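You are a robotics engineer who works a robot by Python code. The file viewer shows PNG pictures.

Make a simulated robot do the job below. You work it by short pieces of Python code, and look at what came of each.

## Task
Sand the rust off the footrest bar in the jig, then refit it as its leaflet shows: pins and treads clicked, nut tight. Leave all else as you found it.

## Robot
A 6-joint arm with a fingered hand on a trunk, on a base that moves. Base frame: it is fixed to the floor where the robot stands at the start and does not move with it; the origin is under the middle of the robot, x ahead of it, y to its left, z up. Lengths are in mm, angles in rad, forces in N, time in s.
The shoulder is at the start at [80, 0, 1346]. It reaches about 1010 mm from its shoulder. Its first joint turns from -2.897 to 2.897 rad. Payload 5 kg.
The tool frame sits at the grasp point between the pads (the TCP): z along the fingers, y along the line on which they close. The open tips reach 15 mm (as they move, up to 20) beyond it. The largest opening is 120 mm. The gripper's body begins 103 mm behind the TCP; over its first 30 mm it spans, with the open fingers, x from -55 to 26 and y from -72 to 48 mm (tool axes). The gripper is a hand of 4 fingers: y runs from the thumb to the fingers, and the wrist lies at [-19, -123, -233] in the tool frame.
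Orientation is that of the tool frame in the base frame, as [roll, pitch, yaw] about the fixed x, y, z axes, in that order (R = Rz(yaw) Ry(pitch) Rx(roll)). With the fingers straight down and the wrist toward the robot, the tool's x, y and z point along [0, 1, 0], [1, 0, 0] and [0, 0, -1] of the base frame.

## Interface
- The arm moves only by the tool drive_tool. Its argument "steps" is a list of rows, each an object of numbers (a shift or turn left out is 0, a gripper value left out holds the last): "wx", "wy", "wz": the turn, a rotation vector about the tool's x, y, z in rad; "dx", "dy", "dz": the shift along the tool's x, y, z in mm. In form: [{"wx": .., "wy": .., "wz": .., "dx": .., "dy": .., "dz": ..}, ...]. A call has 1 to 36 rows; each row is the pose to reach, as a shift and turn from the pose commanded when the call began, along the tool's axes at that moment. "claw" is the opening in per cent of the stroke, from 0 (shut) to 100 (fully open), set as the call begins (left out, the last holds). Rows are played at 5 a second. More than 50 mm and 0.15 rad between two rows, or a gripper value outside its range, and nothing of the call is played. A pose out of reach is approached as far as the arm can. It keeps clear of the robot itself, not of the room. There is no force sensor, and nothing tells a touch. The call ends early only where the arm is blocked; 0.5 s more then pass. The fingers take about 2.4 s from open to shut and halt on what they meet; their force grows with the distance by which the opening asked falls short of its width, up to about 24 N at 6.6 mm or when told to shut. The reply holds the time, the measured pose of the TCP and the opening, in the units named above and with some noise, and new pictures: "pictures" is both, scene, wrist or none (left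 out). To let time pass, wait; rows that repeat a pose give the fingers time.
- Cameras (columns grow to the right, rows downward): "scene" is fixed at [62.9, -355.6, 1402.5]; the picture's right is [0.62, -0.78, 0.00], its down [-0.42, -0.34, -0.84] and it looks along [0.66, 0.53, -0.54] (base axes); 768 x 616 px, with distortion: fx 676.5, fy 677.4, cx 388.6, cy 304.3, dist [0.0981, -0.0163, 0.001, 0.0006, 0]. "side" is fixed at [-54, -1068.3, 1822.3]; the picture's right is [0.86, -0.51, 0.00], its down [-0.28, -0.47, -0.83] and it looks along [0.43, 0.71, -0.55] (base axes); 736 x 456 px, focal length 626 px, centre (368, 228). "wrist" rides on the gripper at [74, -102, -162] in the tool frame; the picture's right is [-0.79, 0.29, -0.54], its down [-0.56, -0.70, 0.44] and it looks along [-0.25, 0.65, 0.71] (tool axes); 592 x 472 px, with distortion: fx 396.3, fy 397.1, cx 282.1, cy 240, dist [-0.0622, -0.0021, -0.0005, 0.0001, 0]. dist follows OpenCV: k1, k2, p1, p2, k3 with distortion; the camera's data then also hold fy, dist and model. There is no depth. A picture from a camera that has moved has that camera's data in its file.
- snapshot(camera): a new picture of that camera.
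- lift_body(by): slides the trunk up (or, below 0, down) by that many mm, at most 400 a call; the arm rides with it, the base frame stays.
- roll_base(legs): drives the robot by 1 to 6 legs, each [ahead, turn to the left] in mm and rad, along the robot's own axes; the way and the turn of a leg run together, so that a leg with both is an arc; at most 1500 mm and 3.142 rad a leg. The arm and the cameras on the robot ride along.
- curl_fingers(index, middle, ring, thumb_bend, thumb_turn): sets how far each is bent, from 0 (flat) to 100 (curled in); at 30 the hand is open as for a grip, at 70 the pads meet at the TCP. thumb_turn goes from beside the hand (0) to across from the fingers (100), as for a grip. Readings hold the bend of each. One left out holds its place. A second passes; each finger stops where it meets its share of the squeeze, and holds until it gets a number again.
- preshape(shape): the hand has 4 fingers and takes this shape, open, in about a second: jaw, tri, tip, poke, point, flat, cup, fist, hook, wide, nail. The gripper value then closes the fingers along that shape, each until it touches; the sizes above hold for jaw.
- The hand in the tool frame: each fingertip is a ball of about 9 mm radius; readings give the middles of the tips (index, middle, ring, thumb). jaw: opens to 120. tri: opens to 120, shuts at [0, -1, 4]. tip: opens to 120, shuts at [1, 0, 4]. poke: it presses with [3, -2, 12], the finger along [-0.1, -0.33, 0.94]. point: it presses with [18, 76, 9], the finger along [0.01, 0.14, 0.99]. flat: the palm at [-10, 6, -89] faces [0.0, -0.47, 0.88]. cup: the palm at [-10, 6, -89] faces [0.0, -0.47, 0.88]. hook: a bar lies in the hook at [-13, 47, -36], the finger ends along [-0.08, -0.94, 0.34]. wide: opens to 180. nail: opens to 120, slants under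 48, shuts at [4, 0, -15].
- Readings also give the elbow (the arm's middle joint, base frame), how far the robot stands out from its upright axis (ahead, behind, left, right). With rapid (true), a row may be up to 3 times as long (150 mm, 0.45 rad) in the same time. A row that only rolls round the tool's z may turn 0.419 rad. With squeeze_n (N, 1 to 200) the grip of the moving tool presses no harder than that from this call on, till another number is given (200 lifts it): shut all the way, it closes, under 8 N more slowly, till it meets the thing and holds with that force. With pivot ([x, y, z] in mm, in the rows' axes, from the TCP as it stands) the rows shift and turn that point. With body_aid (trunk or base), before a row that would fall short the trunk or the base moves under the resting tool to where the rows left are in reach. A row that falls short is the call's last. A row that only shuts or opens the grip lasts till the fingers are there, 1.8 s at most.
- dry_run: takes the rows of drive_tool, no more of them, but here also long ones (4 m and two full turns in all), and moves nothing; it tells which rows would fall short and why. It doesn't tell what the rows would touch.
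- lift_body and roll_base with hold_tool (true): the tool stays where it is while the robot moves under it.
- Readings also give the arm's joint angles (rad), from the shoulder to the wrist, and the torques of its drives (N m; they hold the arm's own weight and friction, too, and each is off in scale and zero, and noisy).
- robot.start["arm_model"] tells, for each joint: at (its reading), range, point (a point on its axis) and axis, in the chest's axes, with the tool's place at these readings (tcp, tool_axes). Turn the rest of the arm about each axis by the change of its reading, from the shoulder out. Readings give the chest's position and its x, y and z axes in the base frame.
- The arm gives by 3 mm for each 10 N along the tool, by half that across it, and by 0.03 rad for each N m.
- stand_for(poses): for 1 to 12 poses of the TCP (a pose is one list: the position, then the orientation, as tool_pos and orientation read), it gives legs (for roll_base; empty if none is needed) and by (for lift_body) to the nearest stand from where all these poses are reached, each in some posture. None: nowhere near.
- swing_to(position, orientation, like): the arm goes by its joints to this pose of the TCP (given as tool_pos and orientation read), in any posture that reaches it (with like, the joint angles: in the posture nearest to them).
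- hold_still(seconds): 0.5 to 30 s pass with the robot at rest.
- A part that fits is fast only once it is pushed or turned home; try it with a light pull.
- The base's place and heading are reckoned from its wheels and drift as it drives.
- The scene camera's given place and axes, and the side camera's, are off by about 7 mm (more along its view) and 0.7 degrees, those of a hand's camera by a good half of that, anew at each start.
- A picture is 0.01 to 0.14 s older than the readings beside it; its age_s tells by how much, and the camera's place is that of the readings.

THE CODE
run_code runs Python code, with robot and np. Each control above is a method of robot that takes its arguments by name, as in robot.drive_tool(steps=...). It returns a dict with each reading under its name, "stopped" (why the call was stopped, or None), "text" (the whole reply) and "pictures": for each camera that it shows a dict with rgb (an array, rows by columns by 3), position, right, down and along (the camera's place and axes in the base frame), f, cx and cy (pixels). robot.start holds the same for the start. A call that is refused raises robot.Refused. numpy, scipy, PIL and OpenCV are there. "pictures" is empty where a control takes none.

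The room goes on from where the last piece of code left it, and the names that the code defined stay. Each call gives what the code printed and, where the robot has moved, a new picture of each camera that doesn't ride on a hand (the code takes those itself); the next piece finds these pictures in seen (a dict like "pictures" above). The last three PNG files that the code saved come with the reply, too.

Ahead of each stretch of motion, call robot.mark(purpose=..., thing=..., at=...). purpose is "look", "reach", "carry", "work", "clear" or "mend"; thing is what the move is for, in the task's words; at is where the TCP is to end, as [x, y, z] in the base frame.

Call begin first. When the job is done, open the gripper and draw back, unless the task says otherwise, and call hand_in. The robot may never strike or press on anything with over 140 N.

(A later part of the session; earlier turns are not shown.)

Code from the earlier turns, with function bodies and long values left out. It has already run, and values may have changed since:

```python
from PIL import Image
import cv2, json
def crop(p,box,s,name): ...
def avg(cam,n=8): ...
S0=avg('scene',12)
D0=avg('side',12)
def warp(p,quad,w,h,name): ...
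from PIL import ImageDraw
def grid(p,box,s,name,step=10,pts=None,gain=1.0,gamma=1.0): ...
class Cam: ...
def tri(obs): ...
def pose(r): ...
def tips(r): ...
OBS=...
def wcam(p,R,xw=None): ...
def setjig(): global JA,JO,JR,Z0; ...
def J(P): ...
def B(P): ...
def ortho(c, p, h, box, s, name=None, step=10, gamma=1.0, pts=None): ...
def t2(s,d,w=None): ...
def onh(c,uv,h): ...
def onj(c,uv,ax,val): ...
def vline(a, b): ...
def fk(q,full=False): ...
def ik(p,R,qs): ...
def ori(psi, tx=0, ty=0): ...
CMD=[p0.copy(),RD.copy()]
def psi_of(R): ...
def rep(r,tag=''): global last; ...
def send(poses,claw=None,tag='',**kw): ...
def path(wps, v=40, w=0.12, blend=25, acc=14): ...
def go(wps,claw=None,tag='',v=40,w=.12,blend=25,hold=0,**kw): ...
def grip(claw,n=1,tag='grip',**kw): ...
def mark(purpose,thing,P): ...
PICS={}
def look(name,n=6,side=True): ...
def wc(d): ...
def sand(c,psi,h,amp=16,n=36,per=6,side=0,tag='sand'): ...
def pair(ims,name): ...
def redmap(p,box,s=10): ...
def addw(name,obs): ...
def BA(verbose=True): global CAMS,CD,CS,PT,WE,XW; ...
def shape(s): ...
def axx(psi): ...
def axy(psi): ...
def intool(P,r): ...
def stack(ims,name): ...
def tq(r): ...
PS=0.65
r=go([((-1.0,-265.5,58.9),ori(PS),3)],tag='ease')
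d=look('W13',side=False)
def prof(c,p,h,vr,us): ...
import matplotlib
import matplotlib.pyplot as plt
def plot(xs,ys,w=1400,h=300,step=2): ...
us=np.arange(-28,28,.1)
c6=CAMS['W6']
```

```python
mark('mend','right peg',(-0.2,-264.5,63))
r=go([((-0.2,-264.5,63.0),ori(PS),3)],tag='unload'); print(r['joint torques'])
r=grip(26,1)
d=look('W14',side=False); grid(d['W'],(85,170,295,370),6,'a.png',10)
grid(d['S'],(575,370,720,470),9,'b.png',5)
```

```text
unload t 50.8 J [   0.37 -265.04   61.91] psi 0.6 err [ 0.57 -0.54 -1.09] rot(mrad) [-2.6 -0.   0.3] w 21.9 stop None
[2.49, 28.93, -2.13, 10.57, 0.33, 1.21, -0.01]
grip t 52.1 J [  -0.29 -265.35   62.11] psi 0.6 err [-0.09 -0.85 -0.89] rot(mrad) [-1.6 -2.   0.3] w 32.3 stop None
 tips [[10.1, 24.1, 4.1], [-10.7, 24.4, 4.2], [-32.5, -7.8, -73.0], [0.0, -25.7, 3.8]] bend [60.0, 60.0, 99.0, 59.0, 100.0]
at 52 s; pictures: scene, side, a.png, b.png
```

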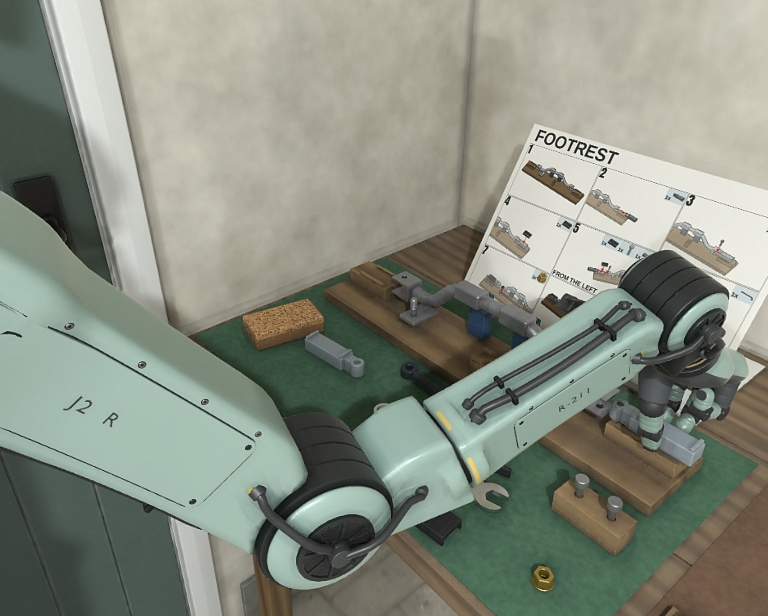

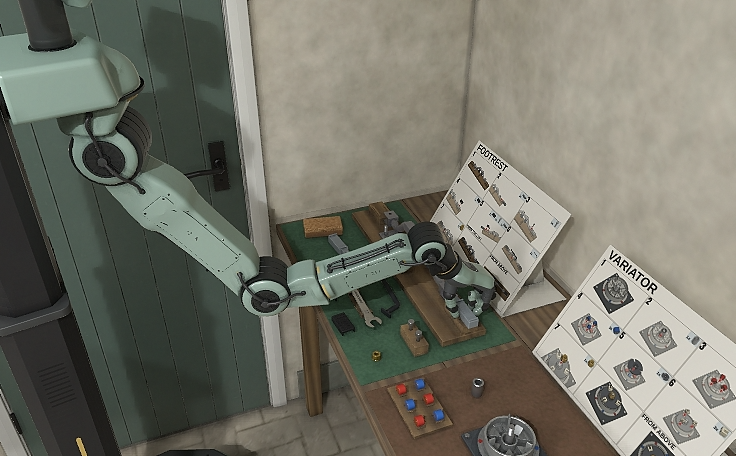

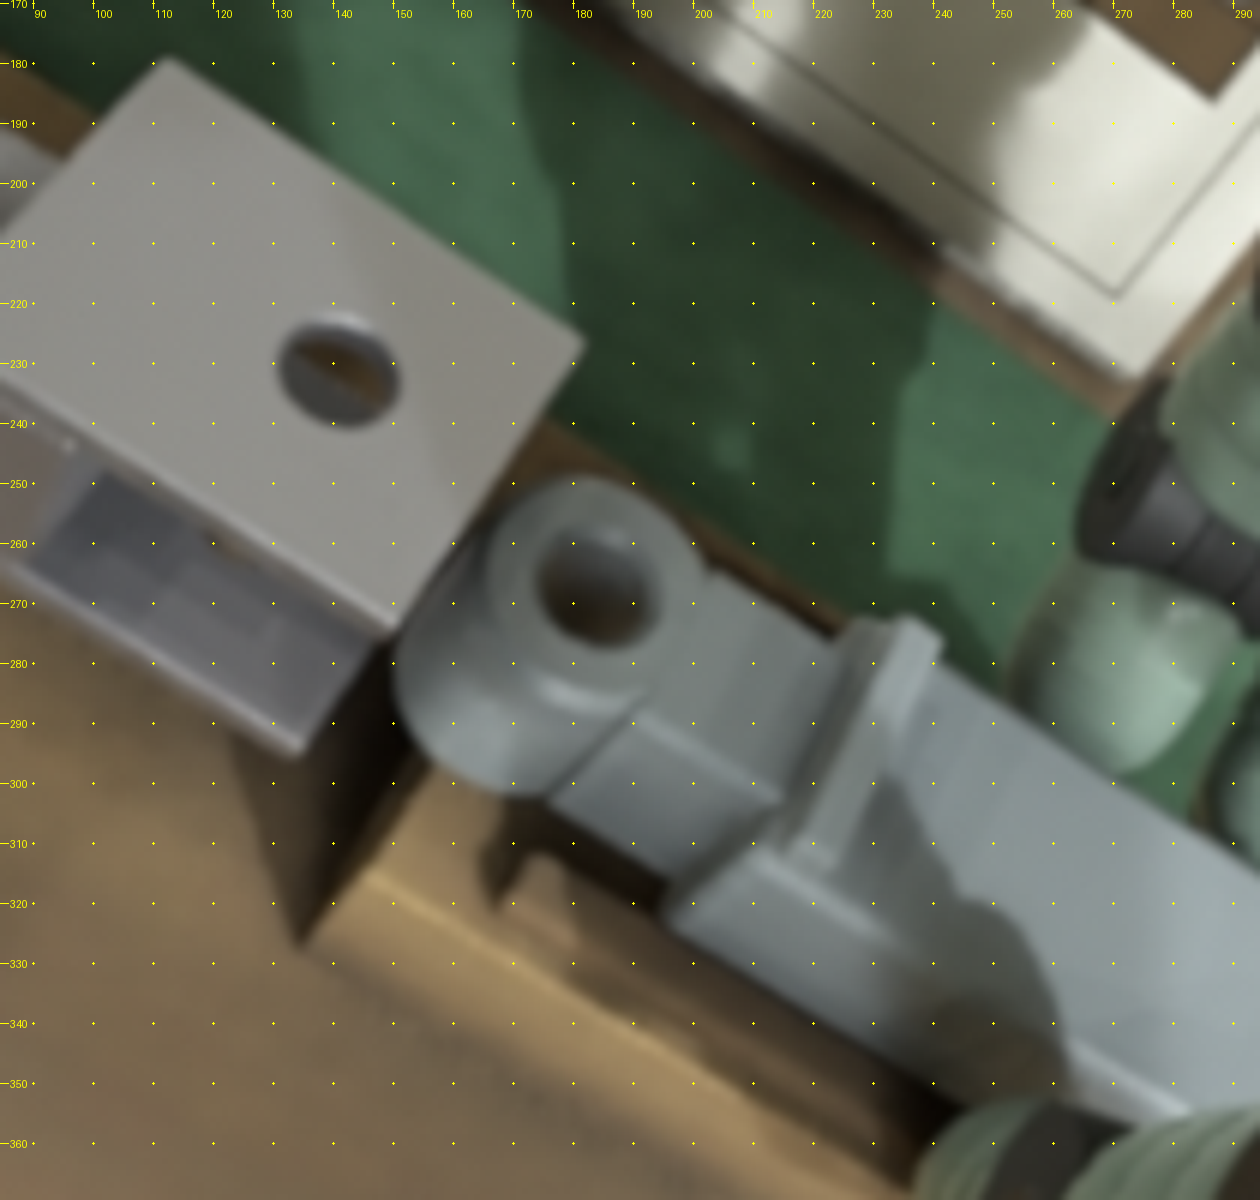

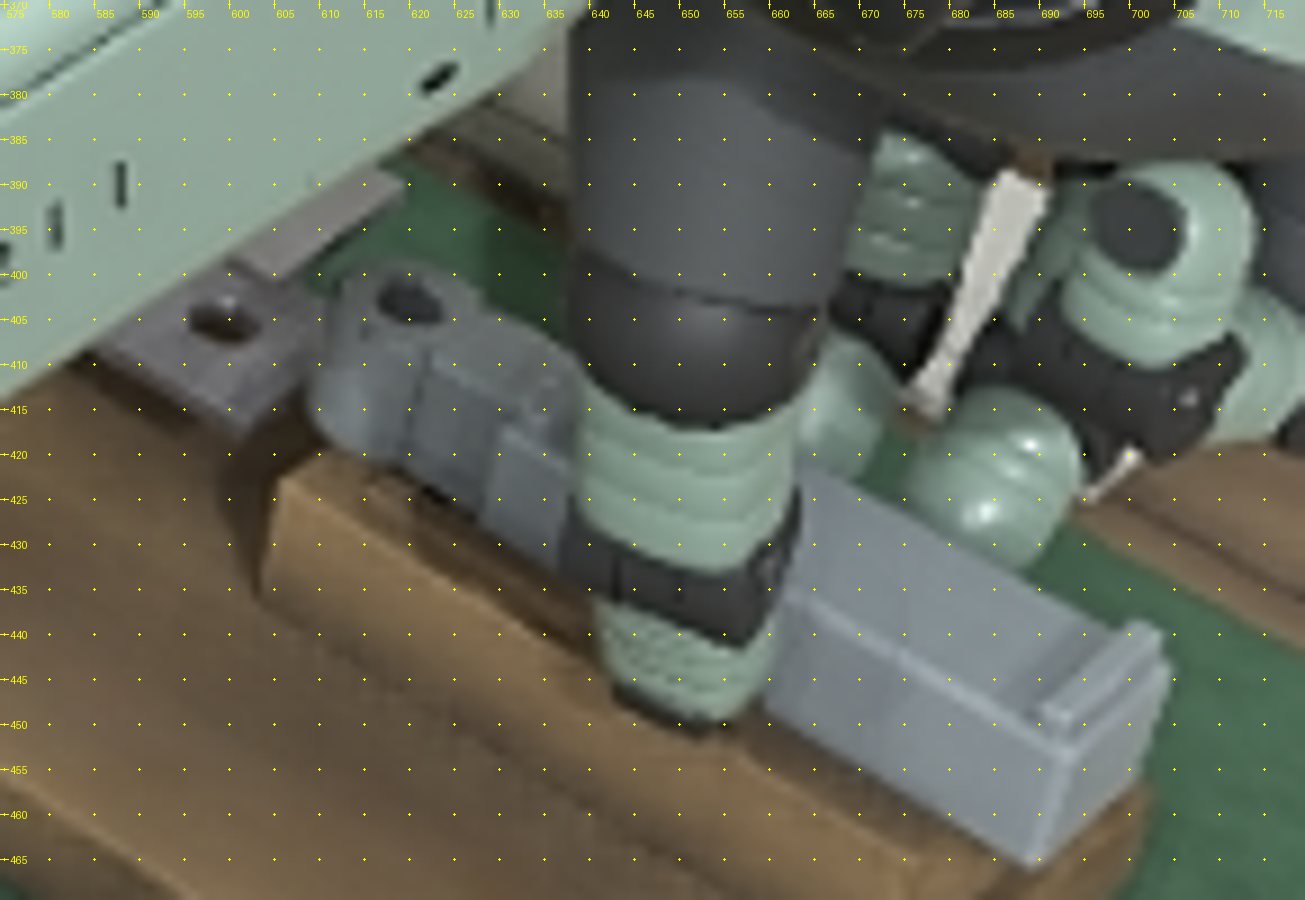

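```python
def rel(d,uvw,ref,refuv,h=None,uvs=None):
    # place of a point seen by the wrist camera, corrected by a known point in the same picture
    c=wc(d); off=c.proj(PT[ref])-np.array(refuv); uv=np.array(uvw)+off
    return onh(c,uv,h) if uvs is None else J(tri([(c,uv),(CS,uvs)]))
print(rel(d,(184,267.3),'holeR',(141,231.7),uvs=(620,403.2)))
r=send([(B((-0.1,-264.5,63.6)),ori(PS))]*2,claw=0,squeeze_n=12,tag='regrip'); print(r['fingertips'])
mark('work','right peg',(-0.1,-240,63))
r=go([((-0.1,-244,63.3),ori(PS),5)],tag='slide'); print(r['joint torques'],r['fingertips'])
d=look('W15',side=False); grid(d['W'],(120,190,300,370),7,'a.png',10)
grid(d['S'],(575,370,720,470),9,'b.png',5)
```

```text
[  -0.9  -209.94   61.18]
regrip t 53.6 J [  -0.48 -265.38   62.41] psi 0.6 err [-0.38 -0.88 -1.19] rot(mrad) [-0.6 -2.   0.3] w 23.7 stop None
[[10.7, 19.9, 4.3], [-11.3, 19.5, 4.1], [-32.5, -7.8, -73.0], [0.0, -21.2, 2.5]]
slide t 55.0 J [   0.4  -244.24   63.21] psi 0.7 err [ 0.5  -0.24 -0.09] rot(mrad) [-2.6 -3.  -1.7] w 22.7 stop None
[2.36, 28.27, -2.24, 10.7, 0.4, 1.31, 0.04] [[10.7, 19.9, 4.3], [-10.6, 18.9, 5.3], [-32.6, -6.3, -76.7], [0.0, -21.2, 2.5]]
at 55 s; pictures: scene, side, a.png, b.png
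```

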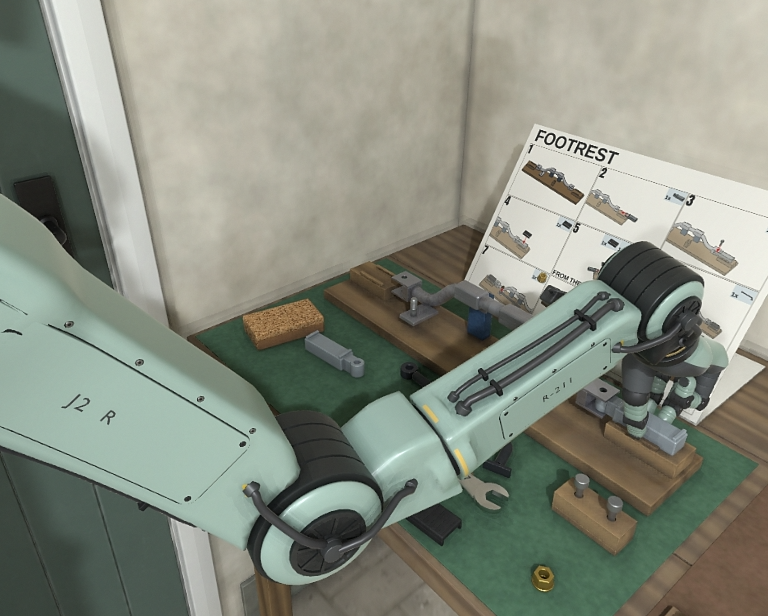

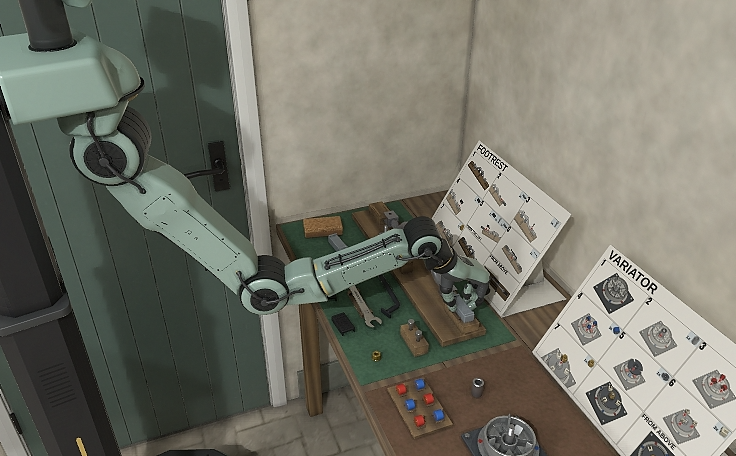

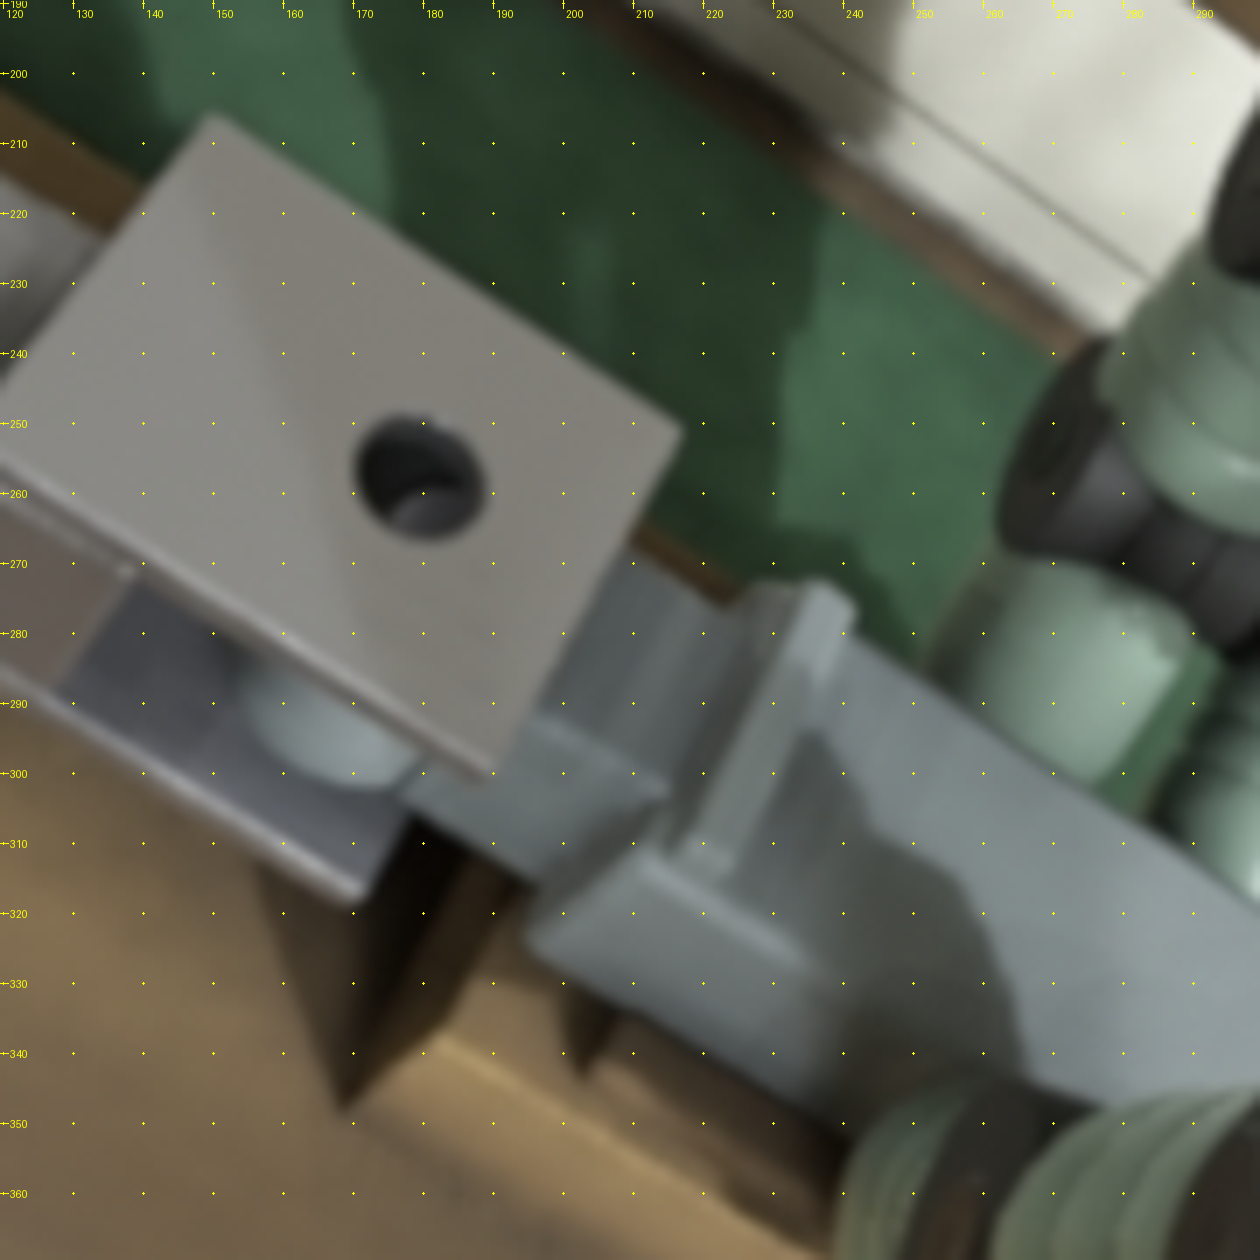

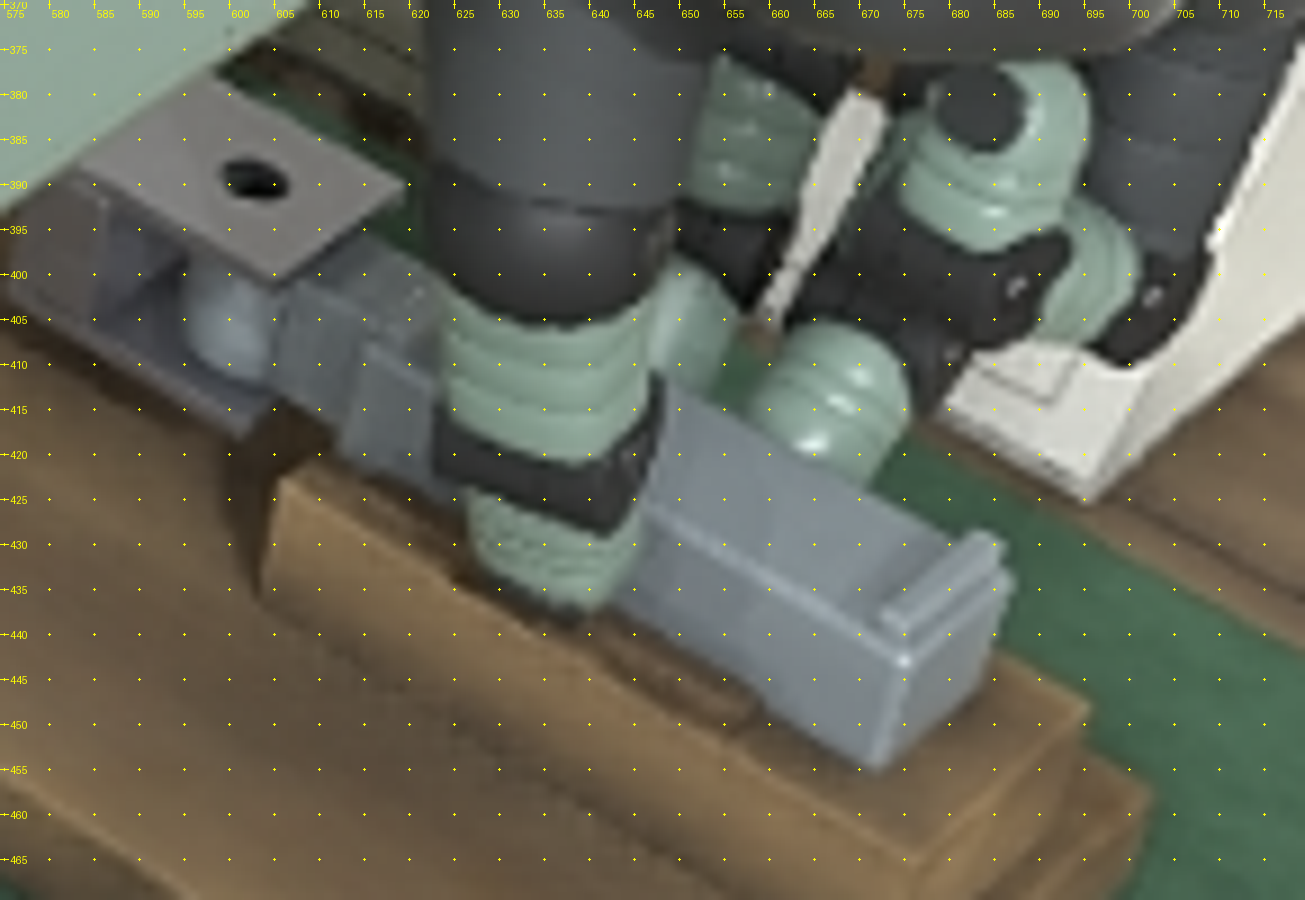

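```python
def shift(a,b,box):
    A=cv2.cvtColor(a['rgb'],cv2.COLOR_RGB2GRAY).astype(np.float32); Bm=cv2.cvtColor(b['rgb'],cv2.COLOR_RGB2GRAY).astype(np.float32)
    g=lambda I:np.hypot(cv2.Sobel(I,cv2.CV_32F,1,0),cv2.Sobel(I,cv2.CV_32F,0,1))
    x0,y0,x1,y1=box; m=12
    t=cv2.resize(g(A)[y0:y1,x0:x1],None,fx=8,fy=8,interpolation=cv2.INTER_CUBIC); s=cv2.resize(g(Bm)[y0-m:y1+m,x0-m:x1+m],None,fx=8,fy=8,interpolation=cv2.INTER_CUBIC)
    R=cv2.matchTemplate(s,t,cv2.TM_CCOEFF_NORMED); _,mx,_,l=cv2.minMaxLoc(R); return np.array(l)/8-m,mx
sh,q=shift(PICS['W14']['W'],d['W'],(210,268,246,316)); print(sh,q)
hp=rel(d,np.array((184,267.3))+sh,'holeR',(179.5,257.8),h=61.6); e=J(PT['holeR'])-hp; print(hp,e)
c0=J(CMD[0])
r=go([((c0[0]+e[0],c0[1]+e[1]+.2,63.3),ori(PS),3)],tag='align'); print(r['joint torques'])
d=look('W16',side=False); grid(d['W'],(140,220,260,340),10,'a.png',10,gamma=.7)
print(shift(PICS['W14']['W'],d['W'],(210,268,246,316)))
```

```text
[0.25 0.12] 0.8204683661460876
[  -0.59 -189.26   61.6 ] [0.21 4.64 4.52]
align t 55.7 J [  -0.53 -240.54   62.61] psi 0.7 err [-0.64 -1.39 -0.69] rot(mrad) [-2.6 -3.  -1.7] w 22.7 stop None
[2.25, 27.86, -2.11, 10.85, 0.5, 1.13, 0.05]
(array([0.5 , 0.38]), 0.7004799246788025)
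at 56 s; pictures: scene, side, a.png
```

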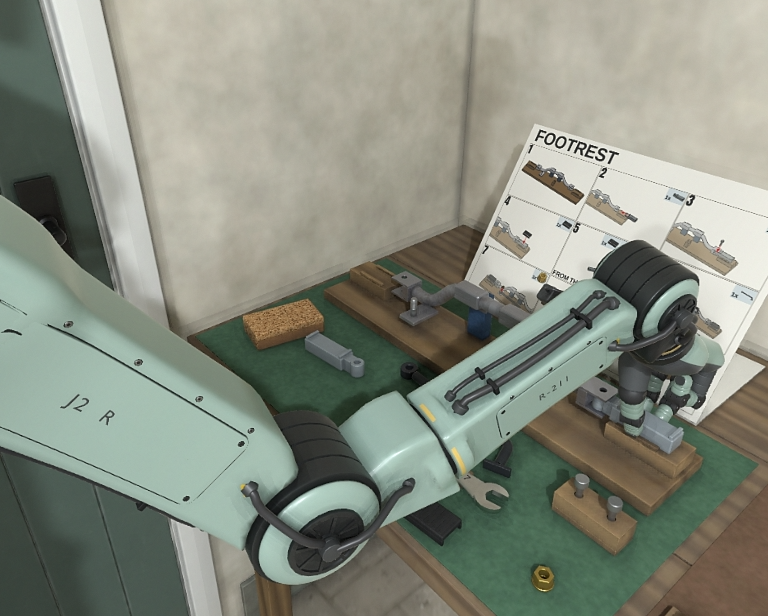

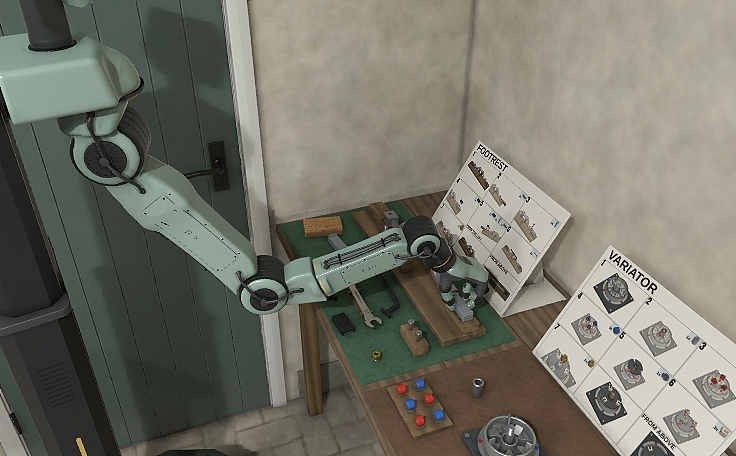

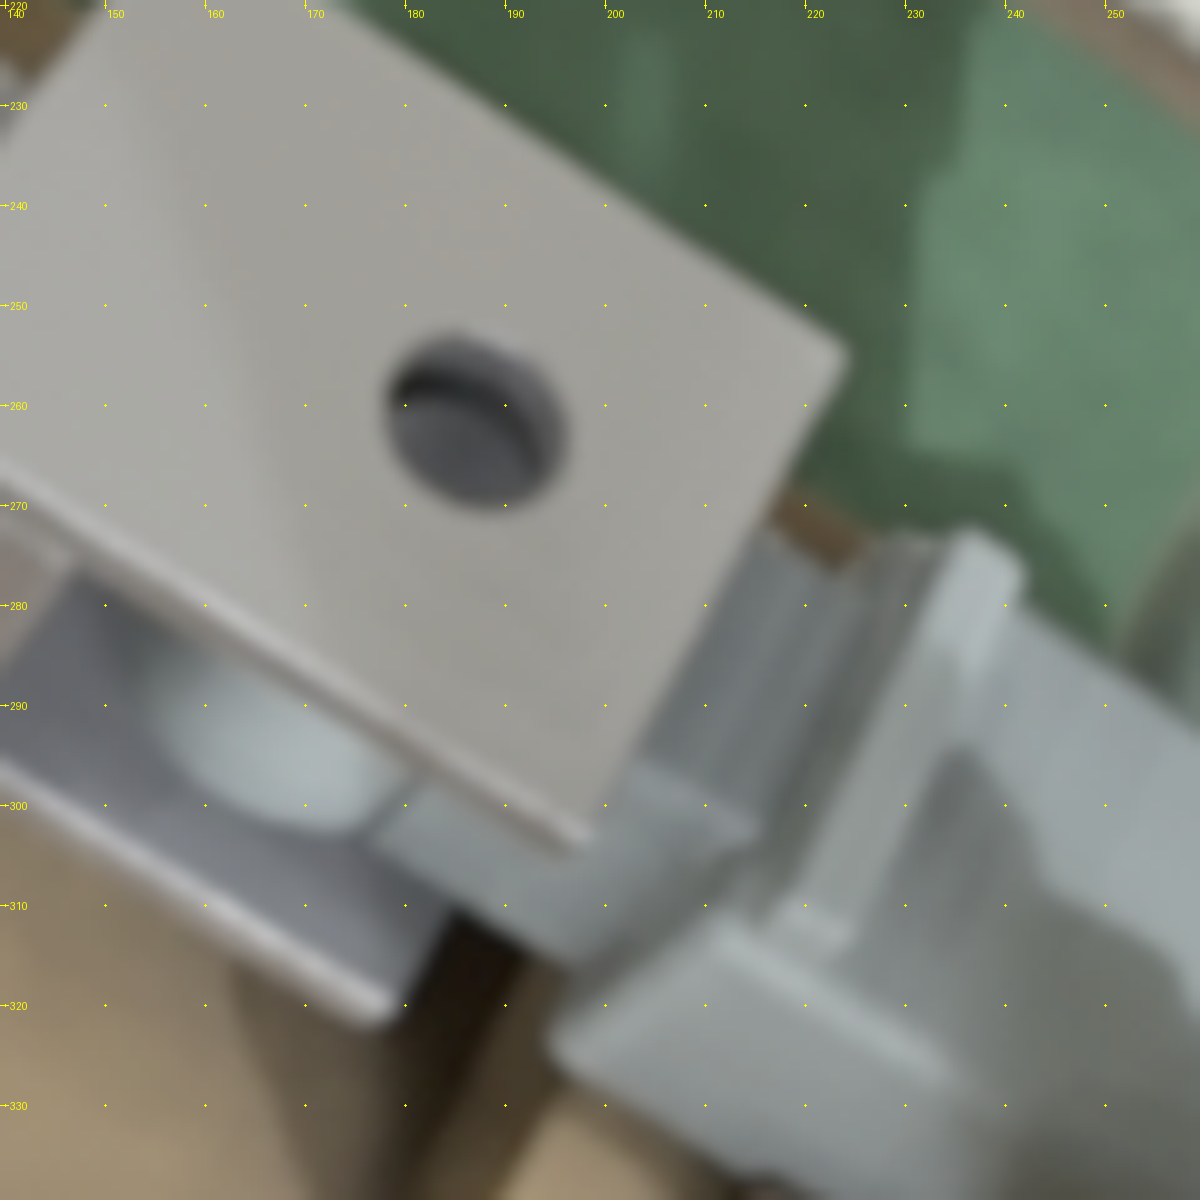

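```python
hp=rel(d,(184.5,267.7),'holeR',(187.2,261.8),h=61.4); print(hp,J(PT['holeR'])-hp)
addw('W16',{'holeR':(187.2,261.8),'cR2':(224.8,254.3),'cR3':(198,303.5)})
def circ(c,P,r,n=24,R=None):
    a=np.linspace(0,2*np.pi,n,endpoint=False); X=np.c_[np.cos(a),np.sin(a),0*a]*r
    if R is not None: X=X@R.T
    return c.proj(B(np.array(P)+X))
def over(p,box,s,name,curves,gamma=1.):
    a=np.clip(255*(p['rgb']/255.)**gamma,0,255).astype(np.uint8)
    im=Image.fromarray(a).crop(box); im=im.resize((int(im.width*s),int(im.height*s)),Image.BICUBIC); dd=ImageDraw.Draw(im)
    cols=[(255,0,255),(0,255,255),(255,255,0),(255,80,0),(0,255,0),(80,120,255)]
    for i,cv in enumerate(curves):
        for q in np.atleast_2d(cv):
            X=(q[0]-box[0]+.5)*s;Y=(q[1]-box[1]+.5)*s; dd.ellipse([X-1.5,Y-1.5,X+1.5,Y+1.5],fill=cols[i%6])
    if name: im.save(name)
    return im
p1=J(PT['pin1']);p2=J(PT['pin2']); print(p1,p2)
hb=onj(CS,(618.5,538),0,-146.5); print('pin block top',hb, onh(CS,(578.3,493.5),hb[2]),onh(CS,(611.2,517.3),hb[2]))
cv=[]
for p in(p1,p2): cv+=[circ(CS,p,7.3),circ(CS,p-[0,0,10],7.3),circ(CS,[p[0],p[1],hb[2]],4),circ(CS,[p[0],p[1],hb[2]],5)]
over(S0,(565,465,635,530),18,'a.png',cv)
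grid(S0,(565,465,635,530),18,'b.png',5)
```

```text
[  -0.96 -185.43   61.4 ] [0.58 0.82 4.72]
[-130.31 -246.87   52.17] [-130.   -286.68   52.11]
pin block top [-146.5  -305.99   26.76] [-128.44 -245.58   26.76] [-129.22 -286.69   26.76]
at 56 s; pictures: a.png, b.png
```

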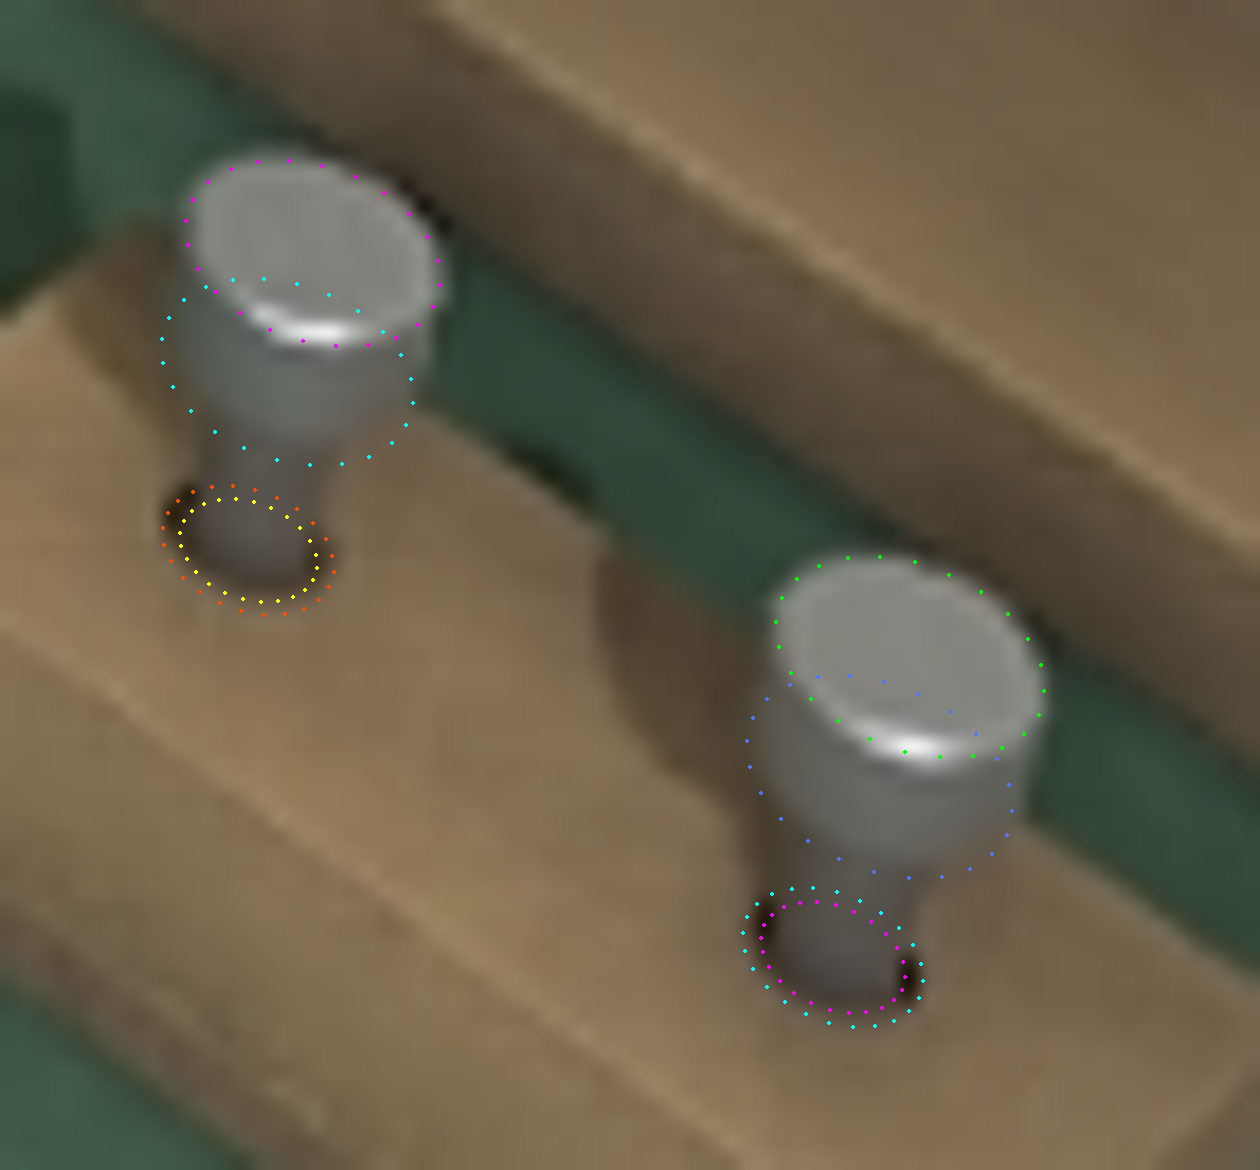

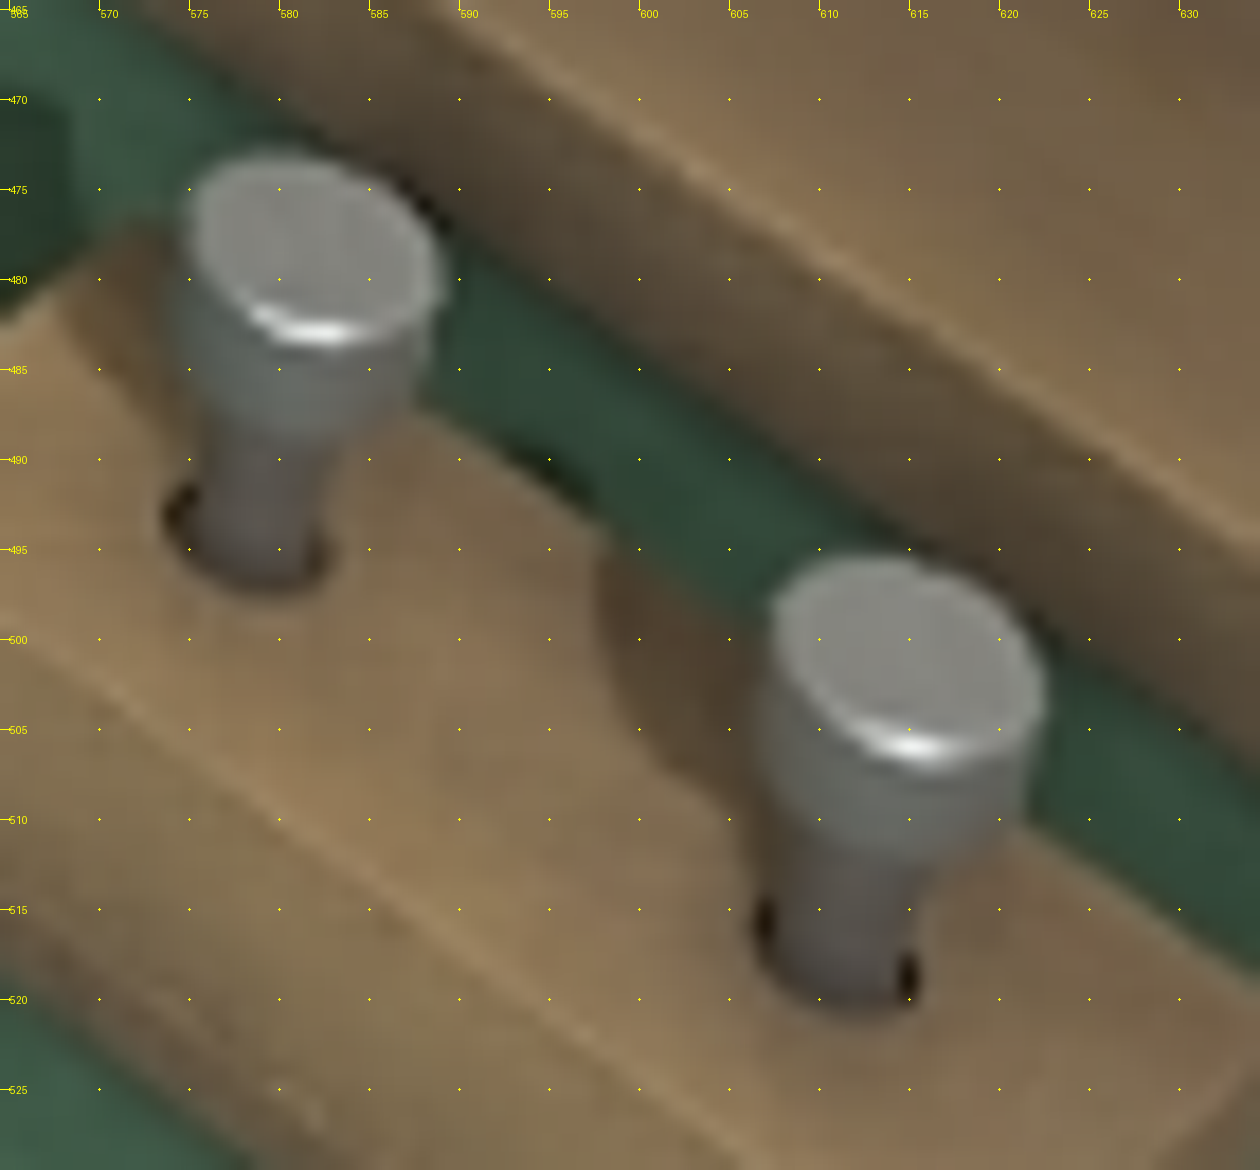

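```python
c0=J(CMD[0])
r=go([((c0[0]+.4,c0[1]+.9,63.3),ori(PS),3)],tag='nudge')
mark('clear','right peg',(0,-238,90))
r=grip(28,1)
d=look('W17',side=False); grid(d['W'],(140,220,260,340),10,'a.png',10,gamma=.7)
print(shift(PICS['W14']['W'],d['W'],(210,268,246,316)),shift(PICS['W16']['W'],d['W'],(172,246,204,276)))
```

```text
nudge t 56.2 J [  -0.96 -239.81   61.71] psi 0.7 err [-1.47 -1.55 -1.59] rot(mrad) [-2.6 -2.  -1.7] w 22.7 stop None
grip t 57.7 J [  -0.88 -239.69   61.81] psi 0.7 err [-1.39 -1.43 -1.49] rot(mrad) [-2.6 -2.  -1.7] w 34.1 stop None
 tips [[10.6, 25.0, 3.6], [-10.6, 25.1, 4.8], [-32.9, -8.0, -69.1], [-1.4, -27.6, 3.1]] bend [59.0, 59.0, 97.0, 59.0, 100.0]
(array([0.38, 0.75]), 0.7472148537635803) (array([2.  , 1.62]), 0.98164963722229)
at 58 s; pictures: scene, side, a.png
```

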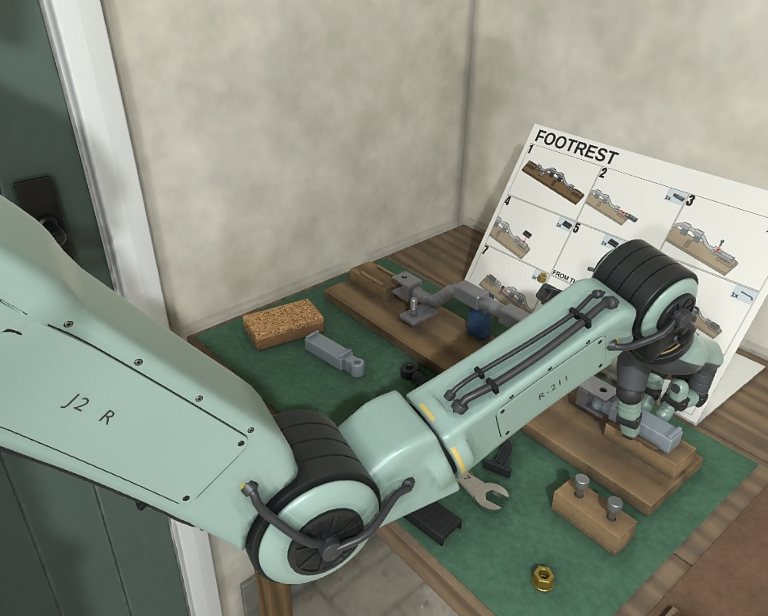

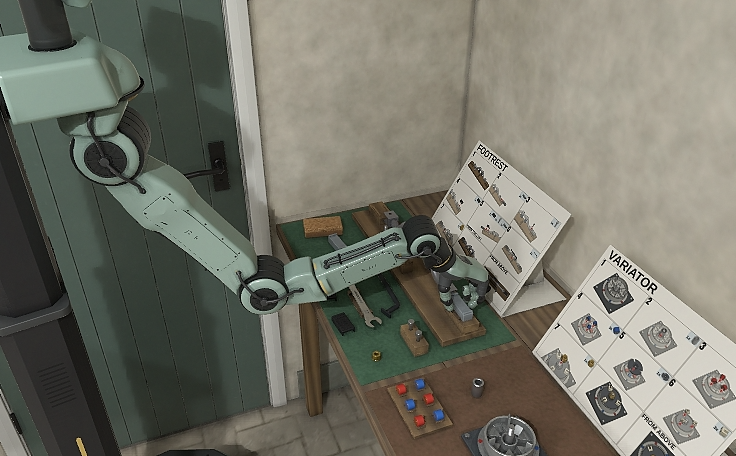

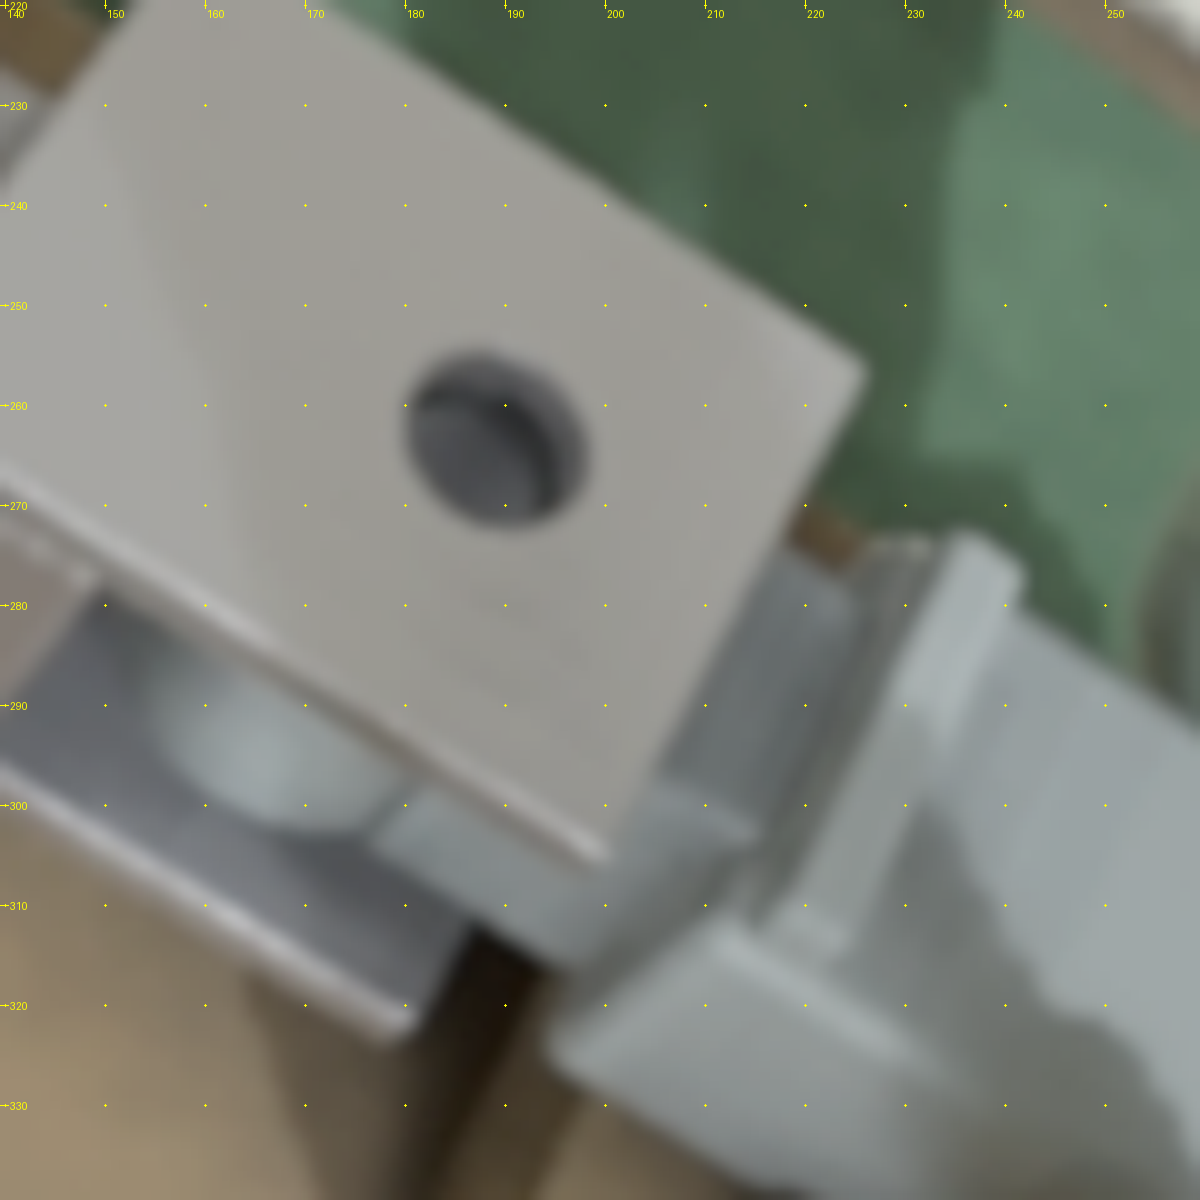

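```python
hp=rel(d,(184.4,268.0),'holeR',(189.2,263.4),h=61.4); print(hp,J(PT['holeR'])-hp)
c0=J(CMD[0]); p1=J(PT['pin1'])
mark('reach','right pin',(p1[0],p1[1],51))
r=go([((c0[0],c0[1],98),ori(PS),20),((p1[0]+.5,p1[1]+.7,98),ori(0)),((p1[0]+.5,p1[1]+.7,76),ori(0),15)],blend=14,tag='over pin')
d=look('W18'); Image.fromarray(d['W']['rgb']).resize((1184,944),Image.LANCZOS).save('a.png')
c=wc(d); over(d['W'],(200,270,330,400),9,'b.png',[circ(c,p1,7.5),circ(c,p1-[0,0,9.5],7.5),circ(c,p1-[0,0,25.4],5),c.proj(tips(r))])
```

```text
[  -0.97 -184.28   61.4 ] [ 0.59 -0.34  4.72]
over pin t 60.0 J [-130.26 -245.89   75.51] psi 0.1 err [-0.46  0.28 -0.49] rot(mrad) [ 1.6  5.  -2. ] w 34.2 stop None
at 60 s; pictures: scene, side, a.png, b.png
```

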